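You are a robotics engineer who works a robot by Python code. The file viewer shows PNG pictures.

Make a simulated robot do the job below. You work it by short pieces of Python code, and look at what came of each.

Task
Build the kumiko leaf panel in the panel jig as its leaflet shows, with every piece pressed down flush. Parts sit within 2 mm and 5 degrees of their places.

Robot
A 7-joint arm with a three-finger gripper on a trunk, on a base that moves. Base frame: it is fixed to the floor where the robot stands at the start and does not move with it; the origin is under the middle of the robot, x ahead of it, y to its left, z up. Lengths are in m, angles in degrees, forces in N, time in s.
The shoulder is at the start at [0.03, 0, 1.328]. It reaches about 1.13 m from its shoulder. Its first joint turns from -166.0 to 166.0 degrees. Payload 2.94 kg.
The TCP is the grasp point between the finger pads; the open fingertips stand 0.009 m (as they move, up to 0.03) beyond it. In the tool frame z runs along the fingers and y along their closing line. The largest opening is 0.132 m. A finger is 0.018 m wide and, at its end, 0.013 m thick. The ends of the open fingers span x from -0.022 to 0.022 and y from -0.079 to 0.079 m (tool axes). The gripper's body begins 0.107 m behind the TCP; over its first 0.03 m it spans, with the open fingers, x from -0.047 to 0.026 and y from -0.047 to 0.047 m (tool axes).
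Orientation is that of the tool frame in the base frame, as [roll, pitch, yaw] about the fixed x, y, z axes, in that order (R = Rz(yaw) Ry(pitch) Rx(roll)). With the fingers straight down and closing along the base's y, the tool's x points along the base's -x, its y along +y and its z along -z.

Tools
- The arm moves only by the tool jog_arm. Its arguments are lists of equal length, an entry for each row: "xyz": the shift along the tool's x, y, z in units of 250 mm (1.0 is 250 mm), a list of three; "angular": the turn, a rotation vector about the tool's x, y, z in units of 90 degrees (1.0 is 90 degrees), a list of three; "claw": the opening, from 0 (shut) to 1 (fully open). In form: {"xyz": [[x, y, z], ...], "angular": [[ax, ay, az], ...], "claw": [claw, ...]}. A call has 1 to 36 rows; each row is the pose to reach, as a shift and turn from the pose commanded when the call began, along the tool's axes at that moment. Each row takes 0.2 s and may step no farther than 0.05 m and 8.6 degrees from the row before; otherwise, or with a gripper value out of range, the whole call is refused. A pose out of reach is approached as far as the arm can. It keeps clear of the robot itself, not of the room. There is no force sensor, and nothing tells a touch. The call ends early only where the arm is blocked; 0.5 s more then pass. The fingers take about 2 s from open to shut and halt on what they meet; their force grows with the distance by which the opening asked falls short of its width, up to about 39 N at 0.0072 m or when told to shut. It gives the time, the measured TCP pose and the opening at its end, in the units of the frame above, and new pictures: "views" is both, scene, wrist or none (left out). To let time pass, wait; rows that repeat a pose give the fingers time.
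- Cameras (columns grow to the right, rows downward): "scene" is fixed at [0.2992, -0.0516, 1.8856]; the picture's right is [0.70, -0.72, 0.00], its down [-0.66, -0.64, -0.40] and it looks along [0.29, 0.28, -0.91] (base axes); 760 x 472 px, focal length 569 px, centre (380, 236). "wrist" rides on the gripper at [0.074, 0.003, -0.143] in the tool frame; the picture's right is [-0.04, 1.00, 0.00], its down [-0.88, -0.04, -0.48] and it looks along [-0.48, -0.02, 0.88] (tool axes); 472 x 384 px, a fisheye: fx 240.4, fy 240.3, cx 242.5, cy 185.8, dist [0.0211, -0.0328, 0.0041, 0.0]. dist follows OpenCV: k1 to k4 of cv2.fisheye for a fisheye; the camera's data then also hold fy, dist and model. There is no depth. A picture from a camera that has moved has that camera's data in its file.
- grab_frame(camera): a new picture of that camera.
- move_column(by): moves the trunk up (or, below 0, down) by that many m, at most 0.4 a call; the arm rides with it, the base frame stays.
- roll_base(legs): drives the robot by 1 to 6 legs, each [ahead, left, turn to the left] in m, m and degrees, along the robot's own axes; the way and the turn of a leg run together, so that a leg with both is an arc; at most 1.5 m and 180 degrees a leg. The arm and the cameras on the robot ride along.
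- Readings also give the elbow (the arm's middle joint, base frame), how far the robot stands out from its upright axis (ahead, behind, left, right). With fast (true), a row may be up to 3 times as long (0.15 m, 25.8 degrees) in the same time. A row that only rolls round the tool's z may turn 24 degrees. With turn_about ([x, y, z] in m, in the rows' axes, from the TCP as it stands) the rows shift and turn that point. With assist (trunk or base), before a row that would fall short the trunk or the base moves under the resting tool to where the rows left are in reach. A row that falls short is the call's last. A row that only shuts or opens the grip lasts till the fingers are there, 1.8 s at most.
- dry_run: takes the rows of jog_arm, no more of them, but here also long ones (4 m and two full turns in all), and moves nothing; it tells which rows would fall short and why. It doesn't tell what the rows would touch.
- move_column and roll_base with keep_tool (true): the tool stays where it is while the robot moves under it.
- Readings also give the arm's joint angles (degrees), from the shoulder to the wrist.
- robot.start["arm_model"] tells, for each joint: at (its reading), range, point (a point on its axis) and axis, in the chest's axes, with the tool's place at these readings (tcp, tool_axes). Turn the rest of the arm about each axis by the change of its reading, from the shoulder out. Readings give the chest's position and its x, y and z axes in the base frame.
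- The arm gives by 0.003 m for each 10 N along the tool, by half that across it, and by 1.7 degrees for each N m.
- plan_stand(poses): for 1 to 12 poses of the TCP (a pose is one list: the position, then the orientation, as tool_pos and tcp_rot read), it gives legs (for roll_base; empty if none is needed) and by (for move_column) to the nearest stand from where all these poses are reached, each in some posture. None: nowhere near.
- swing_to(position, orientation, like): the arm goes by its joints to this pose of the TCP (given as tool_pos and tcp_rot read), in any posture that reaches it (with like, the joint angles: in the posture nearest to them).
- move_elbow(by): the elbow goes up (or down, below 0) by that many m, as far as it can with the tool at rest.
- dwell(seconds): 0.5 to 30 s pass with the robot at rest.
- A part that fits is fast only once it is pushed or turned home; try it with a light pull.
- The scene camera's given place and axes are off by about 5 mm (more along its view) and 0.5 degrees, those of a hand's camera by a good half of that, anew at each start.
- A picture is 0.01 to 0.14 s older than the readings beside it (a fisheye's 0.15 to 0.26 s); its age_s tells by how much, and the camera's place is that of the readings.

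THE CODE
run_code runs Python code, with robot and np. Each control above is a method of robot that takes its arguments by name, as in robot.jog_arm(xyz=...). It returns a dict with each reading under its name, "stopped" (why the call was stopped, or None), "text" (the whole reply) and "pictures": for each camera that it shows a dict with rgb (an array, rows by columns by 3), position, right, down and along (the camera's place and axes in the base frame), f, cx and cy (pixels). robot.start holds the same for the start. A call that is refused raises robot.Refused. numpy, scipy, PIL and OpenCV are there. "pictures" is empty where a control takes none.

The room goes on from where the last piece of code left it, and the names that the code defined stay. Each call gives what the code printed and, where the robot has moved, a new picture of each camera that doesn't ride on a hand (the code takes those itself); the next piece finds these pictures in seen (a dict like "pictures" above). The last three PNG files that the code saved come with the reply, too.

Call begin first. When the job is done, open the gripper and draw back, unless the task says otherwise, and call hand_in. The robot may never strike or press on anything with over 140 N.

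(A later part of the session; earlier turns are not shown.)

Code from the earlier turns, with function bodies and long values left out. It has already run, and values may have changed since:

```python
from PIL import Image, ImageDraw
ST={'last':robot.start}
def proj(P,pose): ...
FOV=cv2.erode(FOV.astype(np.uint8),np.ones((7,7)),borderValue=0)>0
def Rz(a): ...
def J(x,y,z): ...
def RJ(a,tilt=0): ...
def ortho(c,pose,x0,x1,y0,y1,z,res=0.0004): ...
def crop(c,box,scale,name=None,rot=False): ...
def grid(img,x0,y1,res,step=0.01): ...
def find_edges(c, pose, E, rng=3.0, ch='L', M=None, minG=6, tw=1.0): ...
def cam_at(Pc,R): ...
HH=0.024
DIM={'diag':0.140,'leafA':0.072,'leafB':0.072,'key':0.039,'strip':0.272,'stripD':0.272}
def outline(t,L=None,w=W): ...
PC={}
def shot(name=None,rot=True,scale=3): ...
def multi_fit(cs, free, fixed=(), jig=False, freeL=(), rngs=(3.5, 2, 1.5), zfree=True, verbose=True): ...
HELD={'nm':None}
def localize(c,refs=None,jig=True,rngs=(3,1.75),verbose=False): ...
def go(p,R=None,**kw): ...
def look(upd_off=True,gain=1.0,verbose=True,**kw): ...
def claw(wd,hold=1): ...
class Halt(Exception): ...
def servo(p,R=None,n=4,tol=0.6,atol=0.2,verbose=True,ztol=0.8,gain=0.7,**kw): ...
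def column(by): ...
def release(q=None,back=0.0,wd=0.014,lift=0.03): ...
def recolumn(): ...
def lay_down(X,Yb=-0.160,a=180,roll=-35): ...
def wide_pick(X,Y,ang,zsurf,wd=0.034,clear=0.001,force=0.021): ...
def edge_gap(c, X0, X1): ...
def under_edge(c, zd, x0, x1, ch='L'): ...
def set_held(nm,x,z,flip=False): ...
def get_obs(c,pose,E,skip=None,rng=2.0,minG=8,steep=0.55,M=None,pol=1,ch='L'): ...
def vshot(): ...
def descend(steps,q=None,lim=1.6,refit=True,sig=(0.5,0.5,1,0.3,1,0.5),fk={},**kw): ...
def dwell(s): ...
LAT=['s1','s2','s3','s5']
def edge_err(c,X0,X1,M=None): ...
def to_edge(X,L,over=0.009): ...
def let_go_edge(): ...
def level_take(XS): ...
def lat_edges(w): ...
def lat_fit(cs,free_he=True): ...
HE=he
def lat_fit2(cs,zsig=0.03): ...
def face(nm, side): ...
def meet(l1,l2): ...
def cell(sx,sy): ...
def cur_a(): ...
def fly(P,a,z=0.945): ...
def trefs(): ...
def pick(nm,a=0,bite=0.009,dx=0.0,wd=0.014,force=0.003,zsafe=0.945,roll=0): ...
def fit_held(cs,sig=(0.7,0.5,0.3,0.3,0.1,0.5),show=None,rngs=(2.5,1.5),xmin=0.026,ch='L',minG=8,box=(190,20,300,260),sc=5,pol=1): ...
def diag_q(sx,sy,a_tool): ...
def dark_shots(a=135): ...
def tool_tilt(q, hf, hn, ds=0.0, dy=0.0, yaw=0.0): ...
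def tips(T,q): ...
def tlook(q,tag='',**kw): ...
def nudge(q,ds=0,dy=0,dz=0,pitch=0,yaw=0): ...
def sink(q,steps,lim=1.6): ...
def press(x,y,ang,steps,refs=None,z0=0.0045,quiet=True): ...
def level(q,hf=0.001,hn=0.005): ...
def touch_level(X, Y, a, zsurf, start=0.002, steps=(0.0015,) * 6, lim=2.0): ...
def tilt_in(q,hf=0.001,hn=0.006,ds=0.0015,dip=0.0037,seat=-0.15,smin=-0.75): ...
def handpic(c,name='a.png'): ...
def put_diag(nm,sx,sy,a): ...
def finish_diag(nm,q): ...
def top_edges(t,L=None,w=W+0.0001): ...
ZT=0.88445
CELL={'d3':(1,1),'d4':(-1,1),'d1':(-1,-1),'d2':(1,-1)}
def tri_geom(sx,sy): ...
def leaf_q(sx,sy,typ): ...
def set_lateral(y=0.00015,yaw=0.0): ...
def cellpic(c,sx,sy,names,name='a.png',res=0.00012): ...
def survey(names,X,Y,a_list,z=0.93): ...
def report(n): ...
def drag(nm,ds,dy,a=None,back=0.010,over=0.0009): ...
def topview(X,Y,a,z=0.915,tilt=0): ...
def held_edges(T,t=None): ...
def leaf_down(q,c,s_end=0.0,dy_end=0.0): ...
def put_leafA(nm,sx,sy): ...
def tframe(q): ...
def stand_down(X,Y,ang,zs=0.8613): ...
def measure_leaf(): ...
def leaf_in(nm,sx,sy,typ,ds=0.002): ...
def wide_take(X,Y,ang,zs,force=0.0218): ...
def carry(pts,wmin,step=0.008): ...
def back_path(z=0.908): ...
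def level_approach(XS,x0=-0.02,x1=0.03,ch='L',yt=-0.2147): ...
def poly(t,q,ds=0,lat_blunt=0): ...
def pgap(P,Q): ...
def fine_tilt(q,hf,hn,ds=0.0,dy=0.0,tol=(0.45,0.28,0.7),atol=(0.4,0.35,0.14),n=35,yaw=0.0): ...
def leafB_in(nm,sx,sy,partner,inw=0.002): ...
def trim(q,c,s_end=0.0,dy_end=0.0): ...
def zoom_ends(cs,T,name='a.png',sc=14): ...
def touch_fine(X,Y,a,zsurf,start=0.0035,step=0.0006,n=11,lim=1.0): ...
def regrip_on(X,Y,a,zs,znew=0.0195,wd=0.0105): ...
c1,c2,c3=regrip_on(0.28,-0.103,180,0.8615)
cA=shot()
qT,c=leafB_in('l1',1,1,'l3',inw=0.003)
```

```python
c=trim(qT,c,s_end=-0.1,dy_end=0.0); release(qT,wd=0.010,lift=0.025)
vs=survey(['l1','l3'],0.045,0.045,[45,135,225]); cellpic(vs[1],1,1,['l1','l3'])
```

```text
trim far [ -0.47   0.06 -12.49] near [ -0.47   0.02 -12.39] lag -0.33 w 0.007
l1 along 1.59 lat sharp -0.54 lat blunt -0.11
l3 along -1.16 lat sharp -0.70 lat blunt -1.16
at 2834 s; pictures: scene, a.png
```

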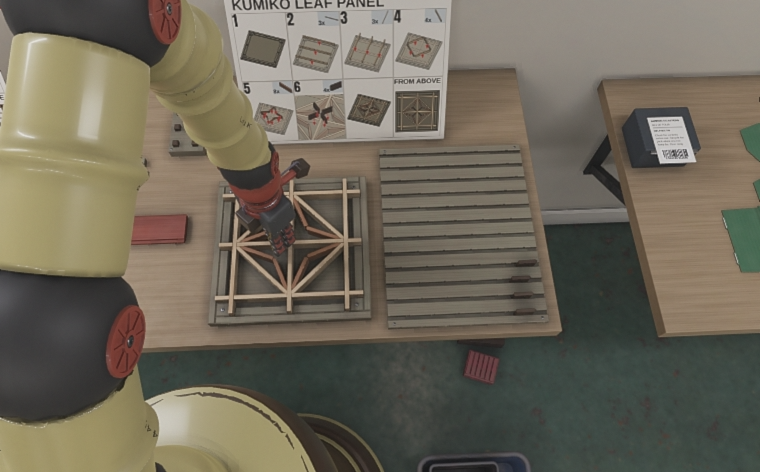

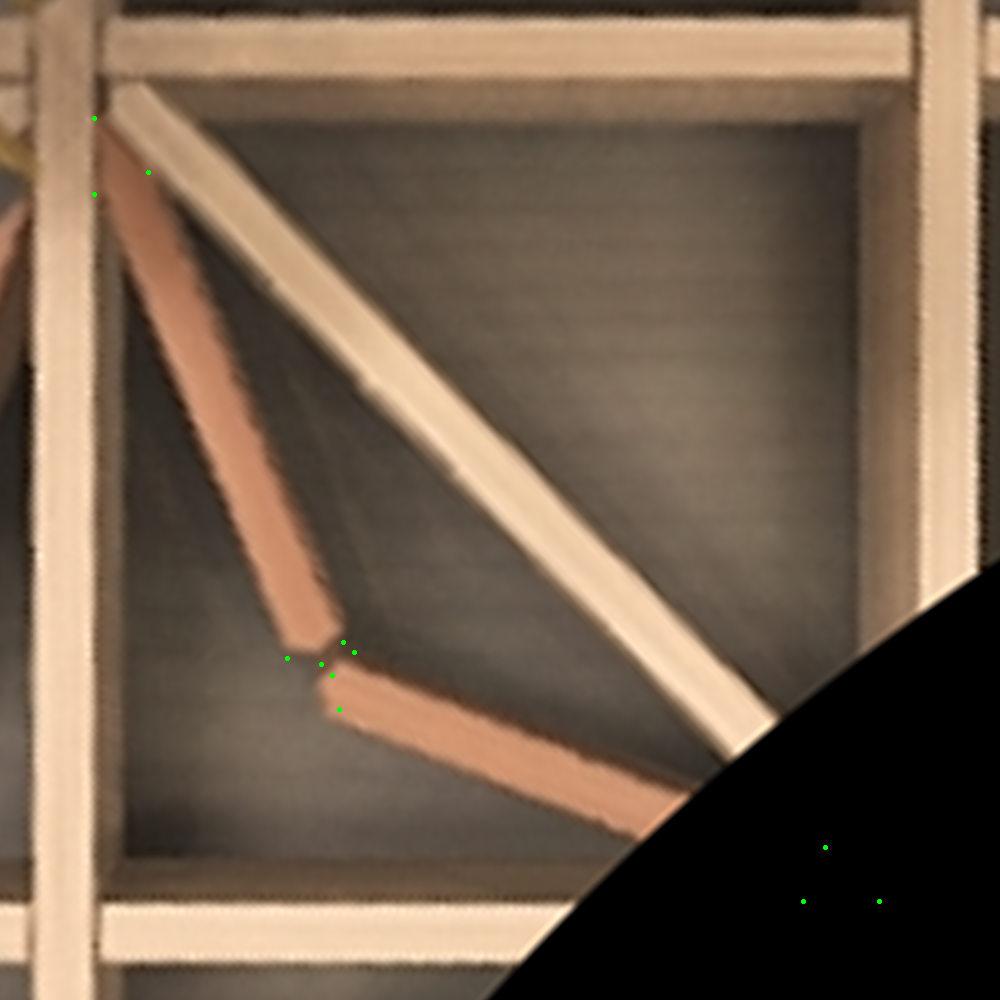

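```python
LV=['l1','l3','l6','l7','l2','l8','l4','l5']
LCELL={'l1':(1,1),'l3':(1,1),'l6':(-1,1),'l7':(-1,1),'l2':(-1,-1),'l8':(-1,-1),'l4':(1,-1),'l5':(1,-1)}
def views(lst,z=0.93):
    vs=[]
    for X,Y,a in lst:
        R=RJ(a); p=cam_at(J(X,Y,0),R); fly(p,a,z); vs.append(vshot())
    return vs
VL=[(-0.06,-0.06,225),(-0.02,0.0,180),(-0.06,0.06,135),(0.0,0.02,90),(0.06,0.06,45),(0.02,0.0,0),(0.06,-0.06,-45),(0.0,-0.02,-80)]
VS=views(VL)
for n in LV: PC[n]['q'][2]=ZT-0.0004
multi_fit(VS,LV,fixed=LAT,verbose=True,rngs=(3,2,1.5),zfree=True)
for n in LV: report(n)
tiles=[ortho(c,c['pose'],-0.115,0.115,-0.115,0.115,ZT,0.00045) for c in VS[::2]]
Image.fromarray(np.vstack([np.hstack(tiles[:2]),np.hstack(tiles[2:])])).save('a.png')
```

```text
l1 [ 16.66  66.45 883.61 112.41] sd [0.05 0.07 0.19 0.12] n 160
l3 [ 63.3   17.03 883.47 -22.02] sd [0.07 0.05 0.18 0.11] n 166
l6 [-17.58  63.76 884.    69.  ] sd [0.06 0.12 0.19 0.13] n 146
l7 [-63.77  17.18 883.96 199.83] sd [0.1  0.05 0.18 0.11] n 161
l2 [-65.07 -17.83 883.64 158.25] sd [0.12 0.06 0.18 0.12] n 149
l8 [-17.85 -64.52 883.82 -68.71] sd [0.05 0.07 0.18 0.11] n 169
l4 [ 65.03 -17.03 883.19  20.76] sd [0.07 0.05 0.2  0.12] n 168
l5 [ 16.96 -64.29 884.46 247.  ] sd [0.06 0.09 0.2  0.13] n 149
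l1 along 1.45 lat sharp -0.33 lat blunt -0.19
l3 along -1.15 lat sharp -0.58 lat blunt -1.15
l6 along -0.80 lat sharp 0.58 lat blunt -1.32
l7 along -1.01 lat sharp -0.94 lat blunt 2.32
l2 along -0.68 lat sharp 0.97 lat blunt 0.26
l8 along 0.65 lat sharp -1.24 lat blunt 0.48
l4 along 0.32 lat sharp -1.07 lat blunt 1.16
l5 along -1.06 lat sharp -0.70 lat blunt -0.01
at 2856 s; pictures: scene, a.png
```

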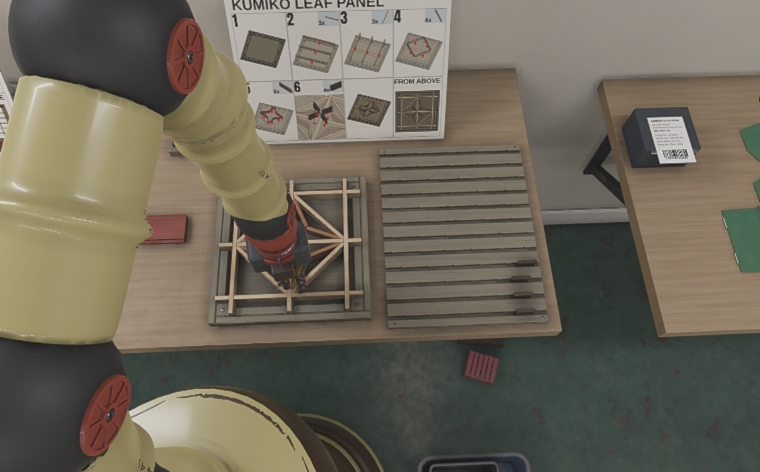

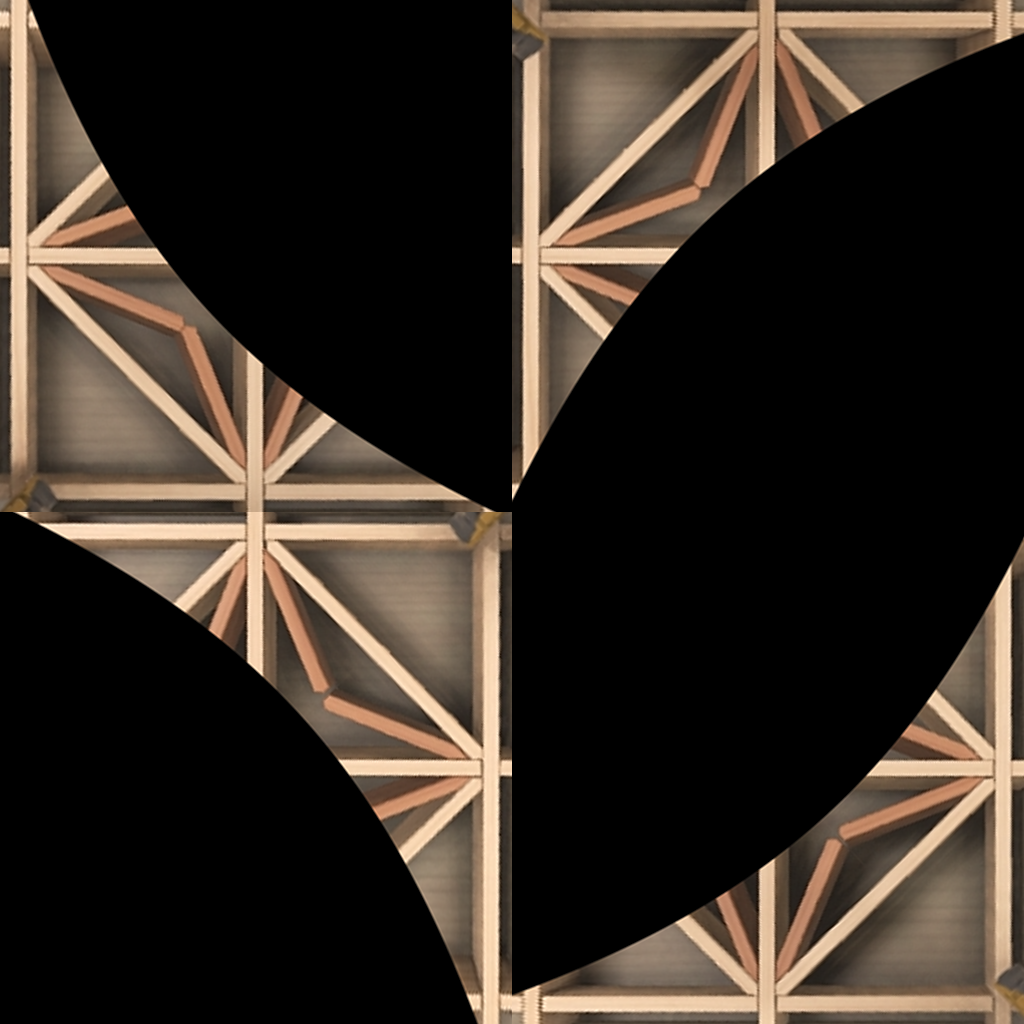

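```python
KV=views([(0.44,-0.14,180),(0.425,-0.105,170),(0.445,-0.07,190),(0.43,-0.125,200),(0.44,-0.085,160)],z=0.925)
for c in KV: localize(c)
tiles=[ortho(c,c['pose'],0.405,0.48,-0.165,-0.04,0.8775,0.0002) for c in KV[:3]]
grid(np.hstack(tiles),0.405,-0.04,0.0002).save('a.png')
```

```text
at 2875 s; pictures: scene, a.png
```

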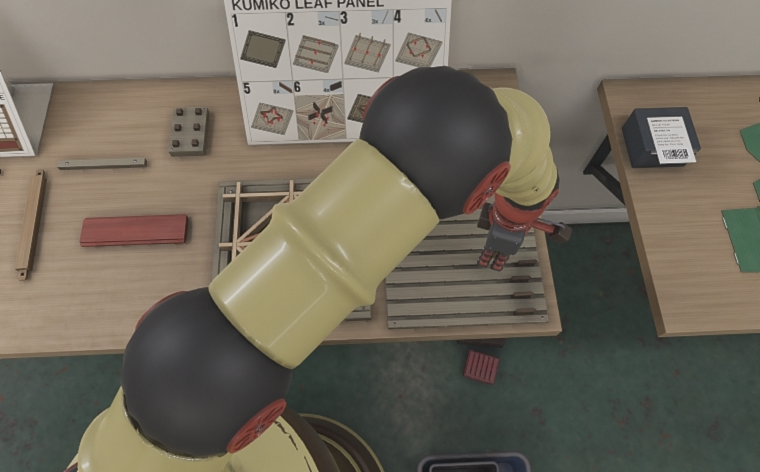

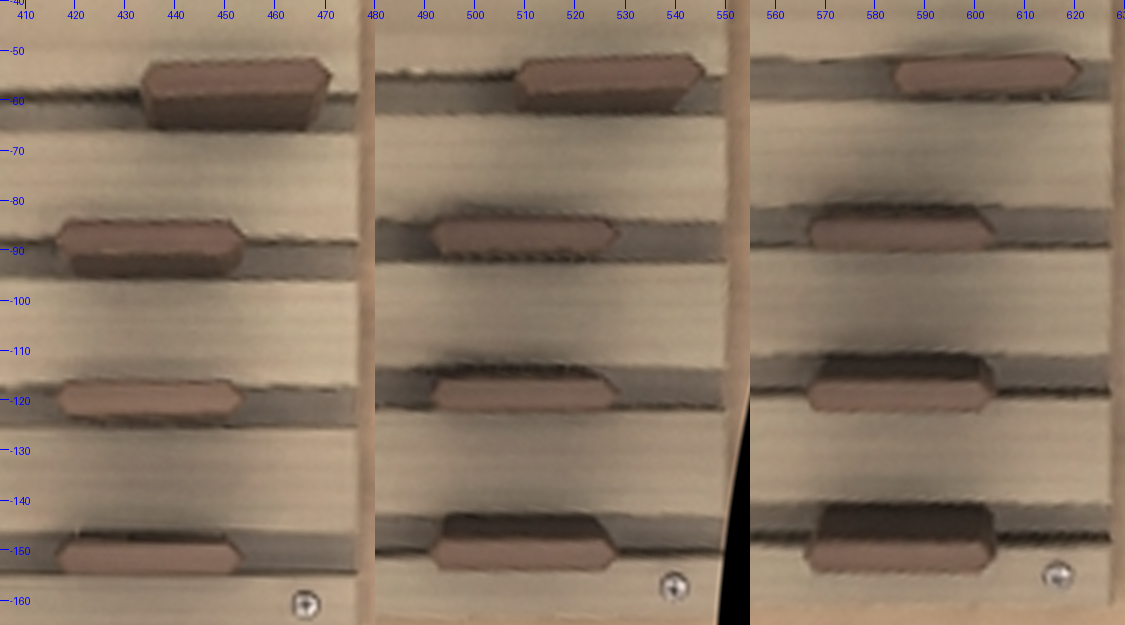

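```python
KEYS=['k1','k2','k3','k4']
for n,q in zip(KEYS,[(0.4351,-0.151,0.8775,0),(0.4351,-0.1193,0.8775,0),(0.4351,-0.0872,0.8775,0),(0.4523,-0.0552,0.8775,1.2)]):
    PC[n].update(q=np.array(q,float),ch='RG',pol=1,ref=False,held=False)
q0={n:PC[n]['q'].copy() for n in KEYS}
multi_fit(KV,KEYS,fixed=LAT,jig=True,rngs=(2.5,1.5),zfree=True)
for n in KEYS: PC[n]['q']=q0[n]
```

```text
k1 [ 435.08 -151.33  876.71   -0.02] sd [0.22 0.23 0.52 0.25] n 109
k2 [ 435.   -119.01  876.19   -0.17] sd [0.22 0.21 0.43 0.19] n 136
k3 [435.2  -86.73 875.54  -0.09] sd [0.22 0.22 0.46 0.22] n 125
k4 [452.34 -54.32 875.54   1.35] sd [0.22 0.24 0.5  0.22] n 120
at 2875 s; pictures: none, as the robot has not moved
```

```python
for n,q in zip(KEYS,[(0.4351,-0.1511,0.8772,0),(0.4351,-0.1191,0.8772,0),(0.4351,-0.0870,0.8772,0),(0.4523,-0.0548,0.8772,1.3)]): PC[n]['q']=np.array(q,float)
HELD['sx']=1
cb=pick('k1',a=180,bite=0.0075,dx=-0.0003); print(np.round(HELD['T'][0]*1000,2),np.round(HELD['T'][1],3)); dwell(0.8); c=shot(); handpic(c,'b.png'); zoom_ends([c],HELD['T'])
```

```text
at [ 434.48 -152.21  898.3 ] err [-0.32 -1.11  0.9 ] aerr [ 0.17 -0.1  -0.09] w 0.0144
grip 0.0069
[ 0.57 -1.05 21.1 ] [[ 1.    -0.001  0.002]
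 [-0.001 -1.    -0.003]
 [ 0.002  0.003 -1.   ]]
at 2892 s; pictures: scene, b.png, a.png
```

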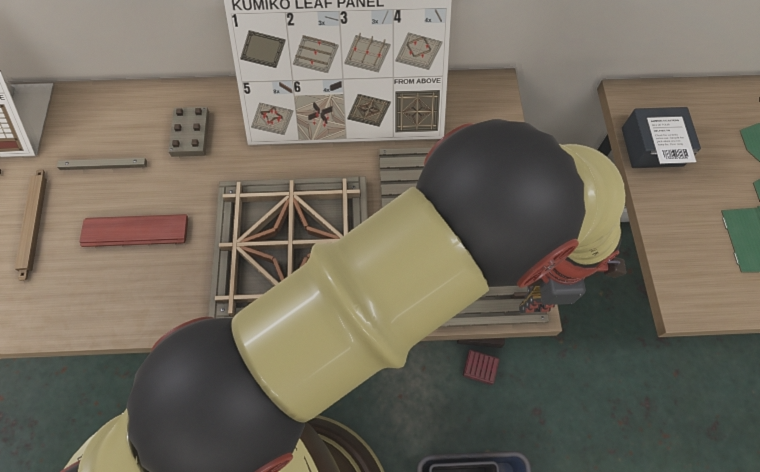

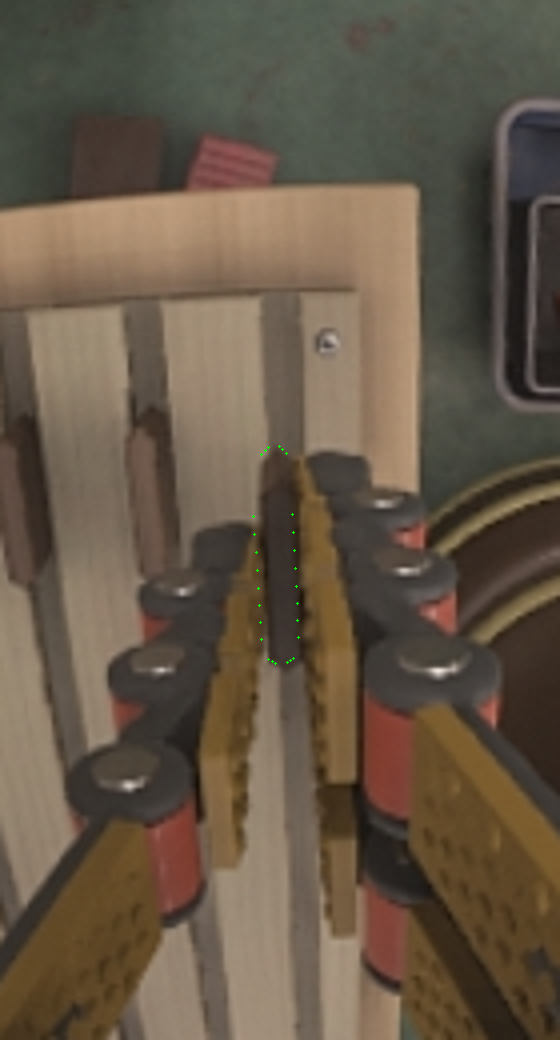

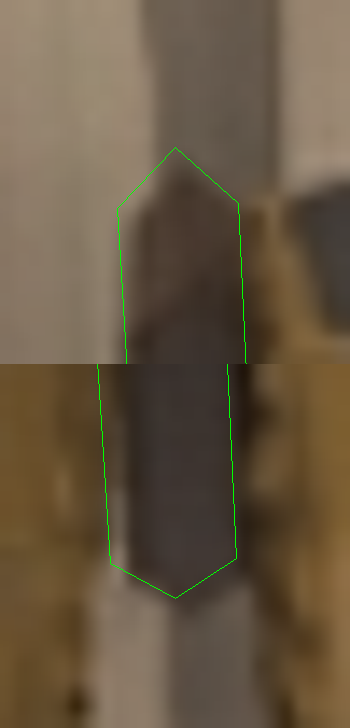

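```python
def key_edges(T):
    o=outline('key'); out=[]
    for (i,j,zz) in ((0,1,-HH+0.0003),(5,0,-HH+0.0003),(2,3,0),(3,4,0)):
        a_,b_=o[i],o[j]; t=(b_-a_)/np.linalg.norm(b_-a_); n=np.array([t[1],-t[0]])
        for f_ in (0.3,0.4,0.5,0.6,0.7): p=a_+f_*(b_-a_); out.append([p[0],p[1],zz,t[0],t[1],0,n[0],n[1],0])
    E=np.array(out); return np.c_[E[:,:3]@T[1].T+T[0],E[:,3:6]@T[1].T,E[:,6:9]@T[1].T]
def key_offsets(cs,T):
    # offsets (mm along tool x, tool y) of the near and far ends against the model
    res=[]
    for sl in (slice(0,10),slice(10,20)):
        D=np.zeros(2)
        for rng in (3,1.5):
            Tn=(T[0]+[D[0]*1e-3,D[1]*1e-3,0],T[1]); E=key_edges(Tn)[sl]; E2=E.copy(); E2[:,6:9]*=-1; A=[];B=[]
            for c in cs:
                q,nn,ok,g=find_edges(c,HE,E2,rng,M=FOV,minG=5,ch='L',tw=0.5); p0=proj(E[:,:3],HE)
                Jx=((proj(E[:,:3]+[1e-3,0,0],HE)-p0)*nn).sum(1); Jy=((proj(E[:,:3]+[0,1e-3,0],HE)-p0)*nn).sum(1)
                A.append(np.c_[Jx,Jy][ok]); B.append(((q-p0)*nn).sum(1)[ok])
            A=np.vstack(A);B=np.concatenate(B); D=D+np.linalg.lstsq(A,B,rcond=None)[0]
        res.append((D,len(B)))
    return res
def measure_key():
    set_lateral(); cs=[]
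    for X,Y in ((-0.25,-0.09),(-0.26,-0.11)):
        fly(J(X,Y,0),180,0.945); dwell(0.8); cs.append(shot())
    (dn,n1),(df,n2)=key_offsets(cs,HELD['T']); print(' near',np.round(dn,2),n1,'far',np.round(df,2),n2)
    hp,hR=HELD['T']; HELD['T']=HELD['T0']=(hp+[(dn[0]+df[0])/2*1e-3,0,0],hR); print(' in hand',np.round(HELD['T'][0]*1000,2),'w',ST['last']['gripper_width'])
    zoom_ends(cs,HELD['T']); return cs
HELD['T']=HELD['T0']=(np.array([-0.0005,0.0002,0.0205]),np.diag([1.,-1,-1]))
touch_level(0.053,-0.1062,180,ZT,start=0.004,lim=1.2,steps=(0.001,)*11); cs=measure_key()
```

```text
touch lag 1.79 z 21.29 was 20.5 pitch -0.2 was -0.0
 near [ 0.95 -0.33] 20 far [ 1.72 -0.22] 20
 in hand [ 0.83  0.15 21.29] w 0.0067
at 2910 s; pictures: scene, a.png
```

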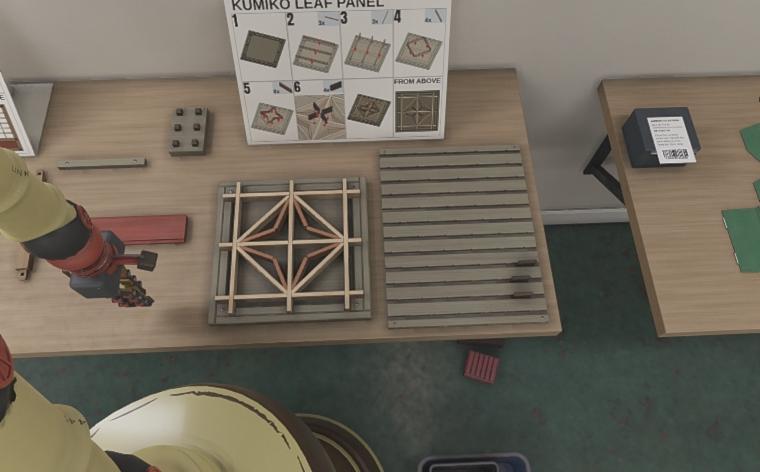

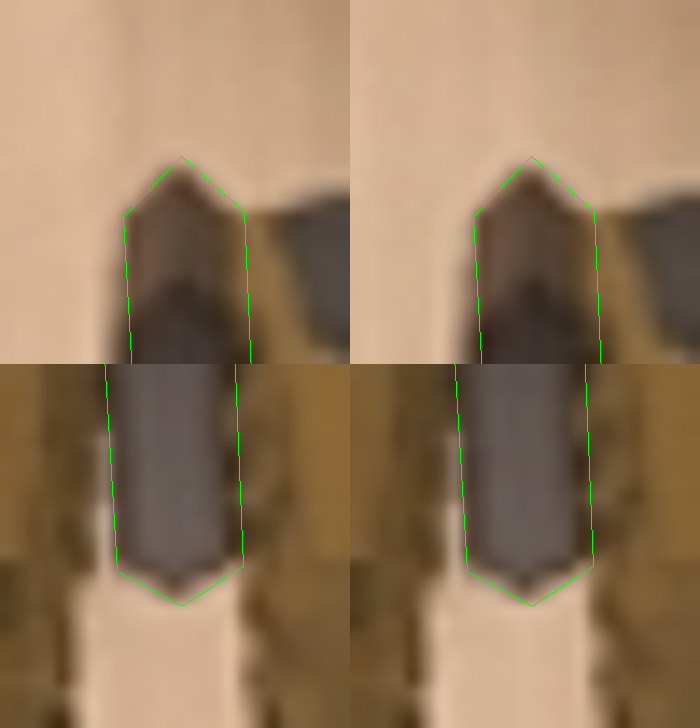

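```python
def key_q(sx,sy):
    O,Cx,Cy,I=tri_geom(sx,sy); u=np.array([sx,sy])/2**0.5; m=O+u*(0.0003+DIM['key']/2)
    return np.array([m[0],m[1],ZT,np.degrees(np.arctan2(-sy,-sx))])
def key_gaps(sx,sy,ds,dy=0):
    q=key_q(sx,sy); q2=q.copy(); q2[:2]+=(Rz(q[3])@[ds,dy,0])[:2]; K=poly('key',q2)
    return {n:round(float(pgap(K,poly(PC[n]['t'],PC[n]['q']))),2) for n in LV if LCELL[n]==(sx,sy)}
for cl in ((1,1),(-1,1),(-1,-1),(1,-1)):
    O,Cx,Cy,I=tri_geom(*cl); print(cl,np.round(key_q(*cl)*[1000,1000,1000,1],2),'I-O',round(np.linalg.norm(I-O)*1000,2),[key_gaps(*cl,ds) for ds in (0,0.002,0.004)])
```

```text
(1, 1) [  16.99   17.47  884.45 -135.  ] I-O 39.23 [{'l1': 2.41, 'l3': -0.35}, {'l1': 4.07, 'l3': 1.31}, {'l1': 5.74, 'l3': 2.99}]
(-1, 1) [-17.66  17.47 884.45 -45.  ] I-O 39.07 [{'l6': -0.65, 'l7': -1.26}, {'l6': 1.02, 'l7': 0.41}, {'l6': 2.71, 'l7': 2.1}]
(-1, -1) [-17.66 -17.18 884.45  45.  ] I-O 39.05 [{'l2': 0.84, 'l8': 0.53}, {'l2': 2.51, 'l8': 2.2}, {'l2': 4.19, 'l8': 3.89}]
(1, -1) [ 16.99 -17.18 884.45 135.  ] I-O 39.39 [{'l4': 0.97, 'l5': 0.81}, {'l4': 2.64, 'l5': 2.47}, {'l4': 4.32, 'l5': 4.13}]
at 2910 s; pictures: none, as the robot has not moved
```

```python
def key_start(nm,sx,sy,ds0):
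    q=key_q(sx,sy); ST['q']=q; PC[nm]['nom']=q.copy(); HELD['sx']=1
    a=(q[3]+180+90)%360-90; print('a',a,key_gaps(sx,sy,ds0))
    fly(J(q[0],q[1],0),a,0.945); recolumn()
    c=fine_tilt(q,0.0015,0.006,ds=ds0,tol=(0.6,0.3,0.7),atol=(0.45,0.5,0.5))
    if not c['good']: raise Halt('no fine')
    column(-0.0042-(c['T'][0][2]-ST['want'][0][2])); c=tlook(q,'dip')
    if c['lag']>1.3: raise Halt('dip blocked')
    for i in range(7):
        es=c['near'][0]+0.45; ey=c['near'][1]
        if -0.6<es<0.3 and abs(ey)<0.3: break
        nudge(q,ds=-(min(es,2.0)*0.8 if es>1 else es) if (es>0.3 or es<-0.6) else 0,dy=-ey if abs(ey)>0.2 else 0,dz=max(0,1.5-c['near'][2])); c=tlook(q,'seat')
    return q,c
def key_down(q,c):
    for i in range(4):
        column(-0.0015); c=tlook(q,'down')
        if c['lag']>1.4: raise Halt('blocked')
        if c['near'][2]<-2.2: break
    c1=c; d=c['near'][2]-c['far'][2]; nudge(q,dz=-d/2,pitch=np.degrees(d/38.5),ds=0.2); c=tlook(q,'level')
    for i in range(5):
        room=c['T'][0][2]-(ZT+0.0283)
        if room<0.0005: break
        column(-min(room,0.004)); c=tlook(q,'sink')
        if c['lag']>1.6: raise Halt('blocked')
    return c
set_lateral(y=-0.00003)
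qT,c=key_start('k1',1,-1,0.0012); handpic(c,'a.png')
```

```text
a -45.0 {'l4': 1.97, 'l5': 1.8}
 fine 5 pos [0.18 0.28 0.17] [ 0.01 -0.01  0.09] OK
  dip far [ 0.94 -0.12 -2.03] near [ 0.67 -0.06  2.55] lag 0.86 w 0.0068
  seat far [-0.11  0.3  -2.69] near [-0.38  0.39  1.84] lag 0.19 w 0.007
  seat far [-0.01 -0.55 -3.16] near [-0.28 -0.47  1.38] lag -0.28 w 0.007
  seat far [-0.62 -0.48 -2.75] near [-0.89 -0.4   1.78] lag 0.0 w 0.007
  seat far [-0.5   0.13 -2.31] near [-0.77  0.22  2.25] lag 0.46 w 0.007
at 2939 s; pictures: scene, a.png
```

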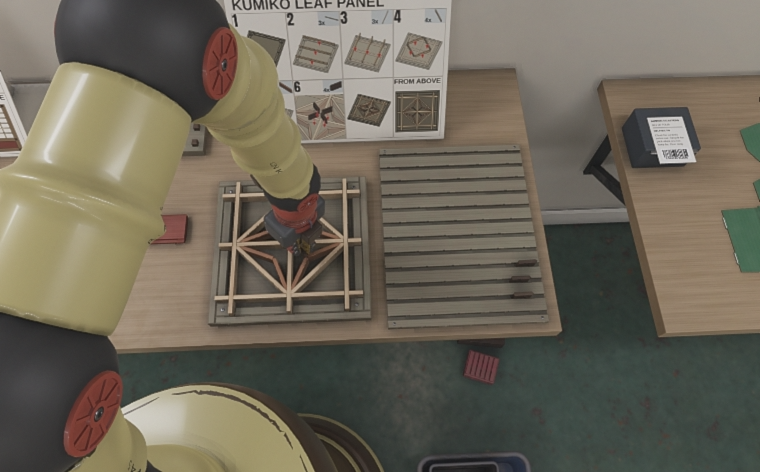

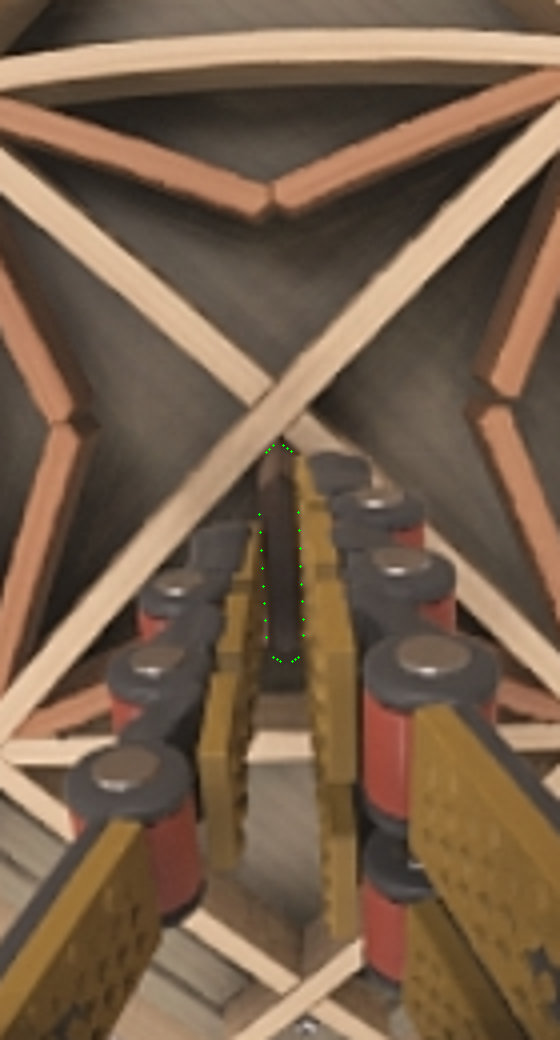

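```python
zoom_ends([cs[0],c],HELD['T'],'a.png')
im=crop(c,(205,105,275,200),10); im=Image.fromarray((255*(np.array(im)/255.)**0.6).astype(np.uint8)); im.save('b.png')
```

```text
at 2939 s; pictures: a.png, b.png
```

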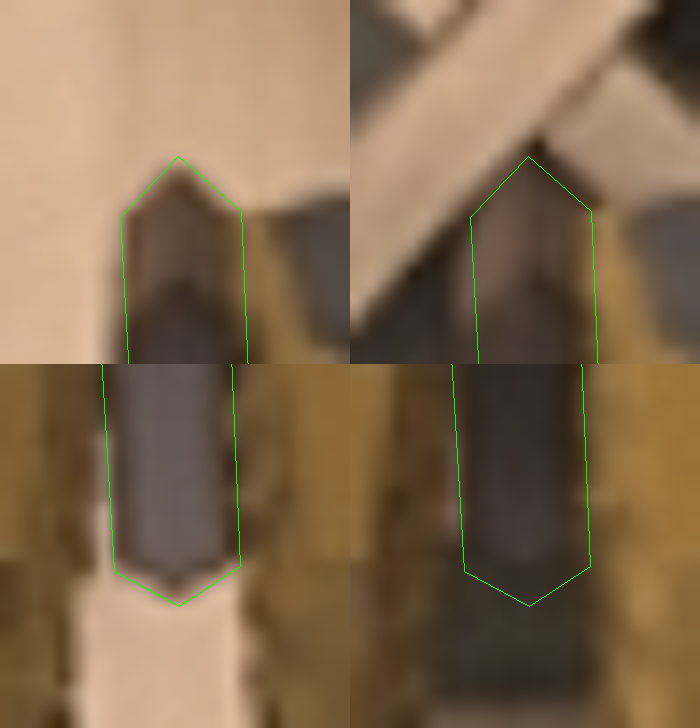

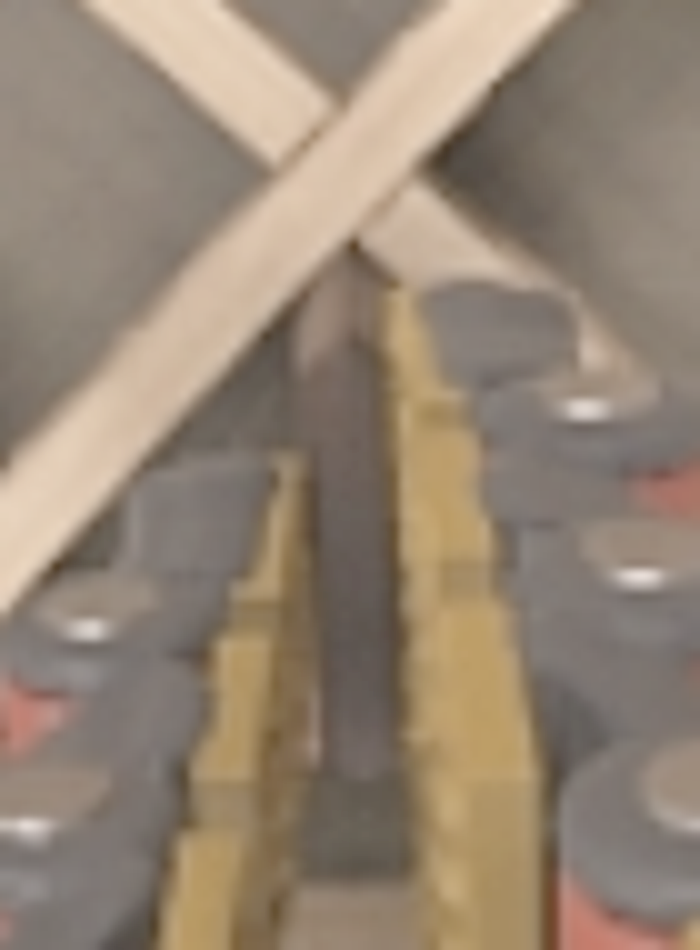

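```python
c=key_down(qT,c); handpic(c,'a.png'); zoom_ends([c],HELD['T'],'b.png')
```

```text
down far [-0.3   0.04 -4.33] near [-0.57  0.12  0.21] lag -0.07 w 0.007
  down far [-0.2   0.49 -6.04] near [-0.47  0.57 -1.47] lag -0.27 w 0.007
  down far [-0.75  0.57 -7.58] near [-1.02  0.65 -3.03] lag -0.32 w 0.007
  level far [ 0.11  0.87 -7.47] near [ 0.11  0.93 -7.39] lag -0.16 w 0.0073
  sink far [  0.42   0.53 -11.17] near [  0.42   0.56 -11.12] lag 0.12 w 0.0073
  sink far [  0.59   0.27 -14.75] near [  0.59   0.3  -14.72] lag 0.54 w 0.0073
  sink far [  0.54   0.27 -17.1 ] near [  0.54   0.28 -17.04] lag 0.45 w 0.0073
at 2949 s; pictures: scene, a.png, b.png
```

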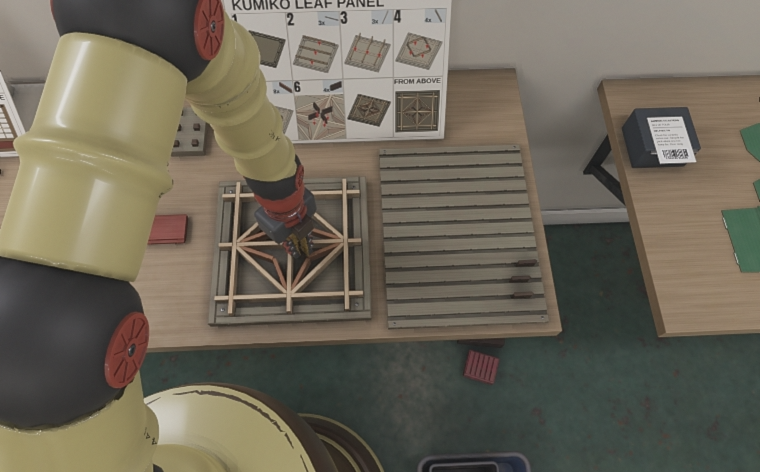

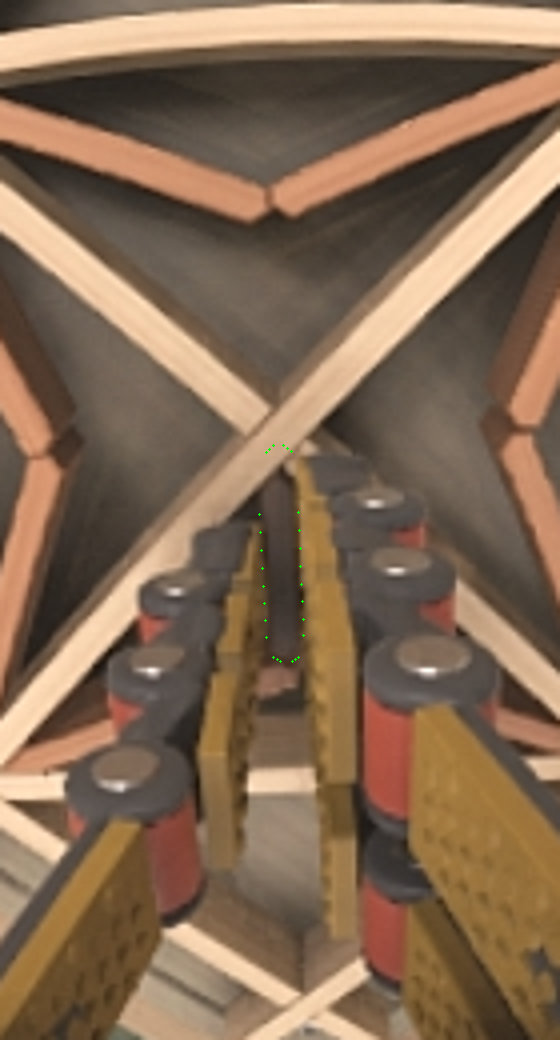

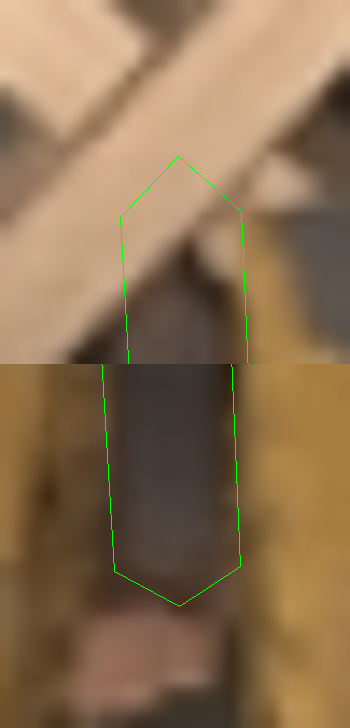

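```python
release(qT,wd=0.010,lift=0.025)
def cellviews(sx,sy):
    a0={(1,1):45,(-1,1):135,(-1,-1):225,(1,-1):-45}[(sx,sy)]
    al=[a for a in (a0,a0-90,a0+90,a0-180,a0+180) if -85<=a<=240][:3]
    return views([(0.035*sx,0.035*sy,a) for a in al])
def cellcheck(sx,sy,key,name='a.png'):
    vs=cellviews(sx,sy); names=[n for n in LV if LCELL[n]==(sx,sy)]+[key]
    for n in names: PC[n]['q'][2]=ZT-0.0005
    multi_fit(vs,names,fixed=LAT,verbose=False,rngs=(3,2,1.5),zfree=False)
    for n in names: report(n)
    cellpic(vs[1],sx,sy,names,name); return vs
vs=cellcheck(1,-1,'k1')
```

```text
l4 along -0.07 lat sharp -0.64 lat blunt 0.72
l5 along -1.22 lat sharp -0.61 lat blunt 4.19
k1 along 0.97 lat sharp -0.22 lat blunt 1.24
at 2964 s; pictures: scene, a.png
```

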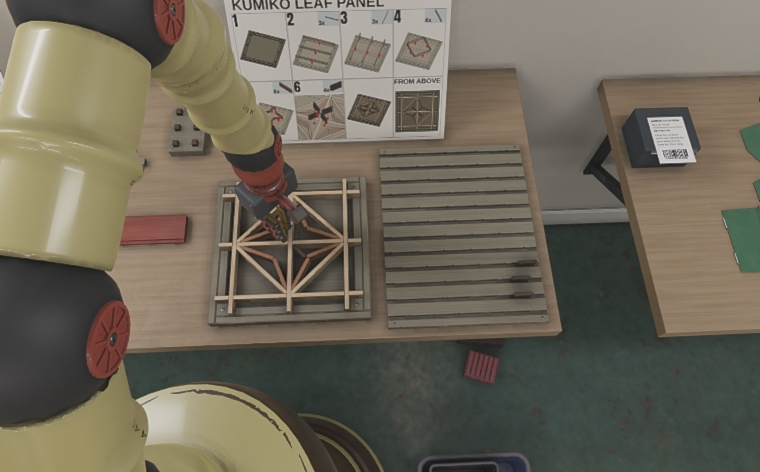

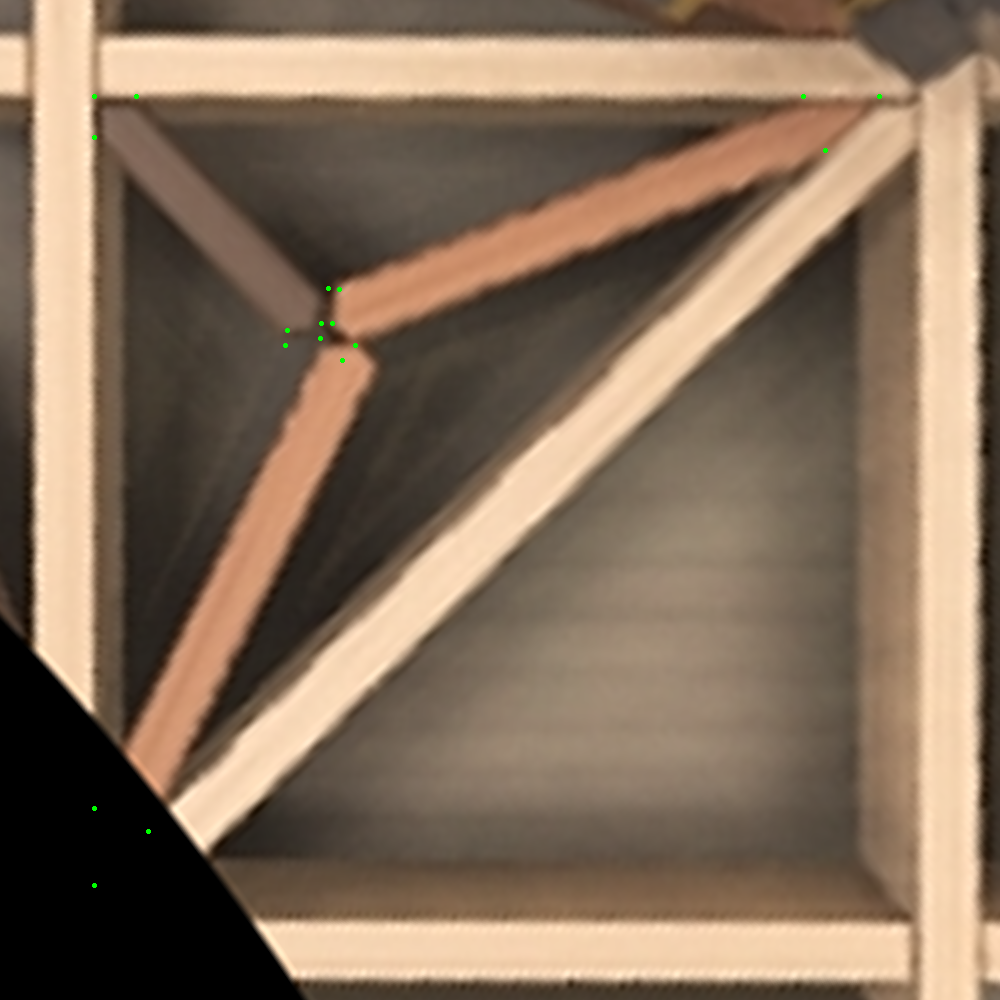

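```python
def get_key(nm):
    HELD['sx']=1
    cb=pick(nm,a=180,bite=0.008,dx=-0.0003); print(np.round(HELD['T'][0]*1000,2))
    hp=HELD['T'][0]; HELD['T']=HELD['T0']=(np.array([hp[0],0.0001,hp[2]]),np.diag([1.,-1,-1]))
    touch_level(0.053,-0.1062,180,ZT,start=0.004,lim=1.2,steps=(0.001,)*11); return measure_key()
cs=get_key('k2')
```

```text
at [ 435.13 -118.96  897.35] err [0.33 0.14 0.45] aerr [ 0.09 -0.19 -0.12] w 0.0145
grip 0.0068
[-0.1   0.17 20.15]
 touch lag 2.01 z 18.16 was 20.15 pitch -0.19 was -0.0
 near [-1.56 -0.41] 20 far [-0.5  -0.25] 20
 in hand [-1.13  0.15 18.16] w 0.0068
at 2999 s; pictures: scene, a.png
```

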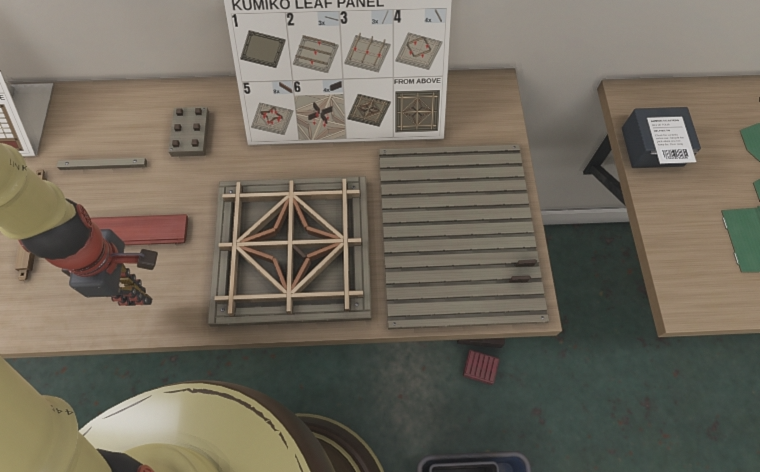

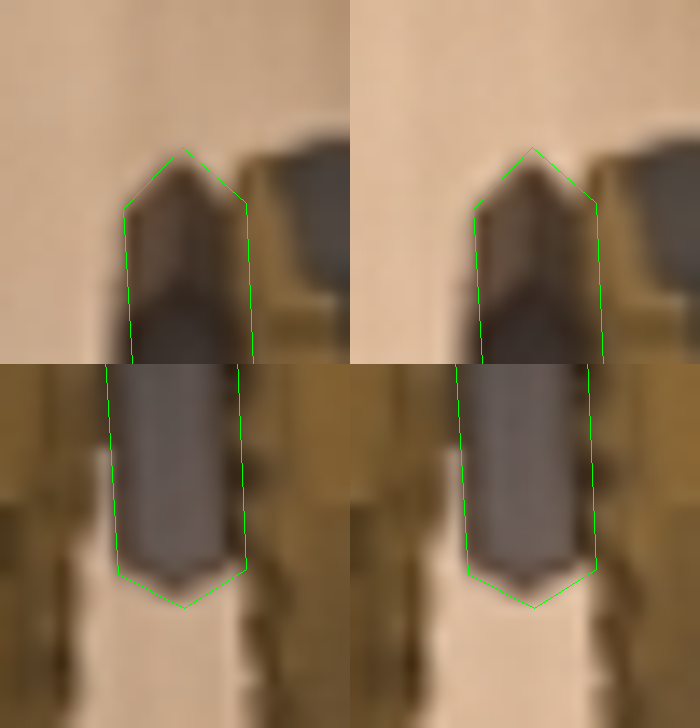

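```python
from scipy.optimize import brentq
def poke_plan(sx,sy,extra=0.0,t=0.0):
    O,Cx,Cy,I=tri_geom(sx,sy); u=np.array([sx,sy])/2**0.5; au=np.degrees(np.arctan2(sy,sx))
    cands=[(au+d) for d in (90,-90)]; f_a=lambda ang:(ang+180+90)%360-90
    ang=min(cands,key=lambda g:abs(f_a(g)-80)); v=(Rz(ang)@[1,0,0])[:2]; su=np.sign(u@(Rz(ang)@[0,1,0])[:2])
    mk=lambda r:np.array([*(O+u*r+v*(0.00058+t)),ZT,ang]); ls=[n for n in LV if LCELL[n]==(sx,sy)]
    gn=lambda r,key:[pgap(poly('key',mk(r)),poly(PC[n]['t'],PC[n][key])) for n in ls]
    rt=brentq(lambda r:min(gn(r,'nom'))+extra*1000,0.047,0.062)
    dn=[n for n in CELL if CELL[n]==(sx,sy)][0]; n_,d_=face(dn,(-sx,-sy))
    gd=lambda r:((poly('key',mk(r))@n_)-d_).min()*1000
    rs_=brentq(lambda r:min(gn(r,'q'))-gd(r),0.05,0.066)
    print(' r target %.2f start %.2f'%(rt*1000,rs_*1000),'gaps at start',np.round(gn(rs_,'q'),2),round(gd(rs_),2),'at target',dict(zip(ls,np.round(gn(rt,'q'),2).tolist())))
    return mk(rt),su,rs_-rt,f_a(ang)
def poke(sx,sy,extra=0.0,t=0.0):
    q,su,d0,a=poke_plan(sx,sy,extra,t); HELD['sx']=1
    fly(J(q[0],q[1],0),a,0.945); recolumn()
    c=fine_tilt(q,0.003,0.003,dy=su*d0,tol=(0.7,0.8,1.0),atol=(0.6,0.6,0.5))
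    if not c['good']: raise Halt('no fine')
    for i in range(5):
        room=c['T'][0][2]-(ZT+0.0305)
        if room<0.0007: break
        column(-min(room,0.0055)); c=tlook(q,'poke dn')
        if c['lag']>1.5: raise Halt('blocked')
    for i in range(9):
        e=su*(c['far'][1]+c['near'][1])/2
        if e<0.35: break
        nudge(q,dy=-su*min(max(e-0.3,0.35),1.5)); c=tlook(q,'push')
    c1=c; nudge(q,dy=su*1.5); p,R=ST['want']; go(p+[0,0,0.016],R,step=0.005); go(p+[0,0,0.03],R); return c1
set_lateral(y=-0.00005)
c1=poke(1,-1,extra=0.0); handpic(c1,'b.png')
vs=cellcheck(1,-1,'k1')
```

```text
r target 53.46 start 60.22 gaps at start [6.6  3.49] 3.49 at target {'l4': 0.4, 'l5': -2.92}
 fine 2 pos [ 0.32 -0.63  0.06] [-0.15  0.02 -0.07] OK
  poke dn far [-0.22  6.46 -1.86] near [-0.22  6.41 -1.87] lag 0.63 w 0.0068
  poke dn far [ 0.4   6.2  -7.52] near [ 0.4   6.15 -7.53] lag 0.47 w 0.0068
  poke dn far [ -0.2    6.46 -11.54] near [ -0.2    6.41 -11.54] lag 0.59 w 0.0068
  push far [  0.5    5.02 -12.04] near [  0.5    4.97 -12.04] lag 0.09 w 0.0068
  push far [  0.58   4.23 -11.59] near [  0.58   4.17 -11.59] lag 0.54 w 0.0068
  push far [ -0.17   2.05 -11.95] near [ -0.17   2.   -11.93] lag 0.2 w 0.0068
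  push far [  0.53   0.56 -11.42] near [  0.53   0.5  -11.44] lag 0.7 w 0.0068
  push far [  0.55   0.54 -11.43] near [  0.55   0.49 -11.45] lag 0.69 w 0.0068
  push far [ -0.19  -0.33 -11.53] near [ -0.19  -0.38 -11.56] lag 0.59 w 0.0068
l4 along -0.00 lat sharp -0.83 lat blunt 1.70
l5 along -3.79 lat sharp -0.52 lat blunt -0.62
k1 along 1.02 lat sharp -0.01 lat blunt 0.57
at 3038 s; pictures: scene, b.png, a.png
```

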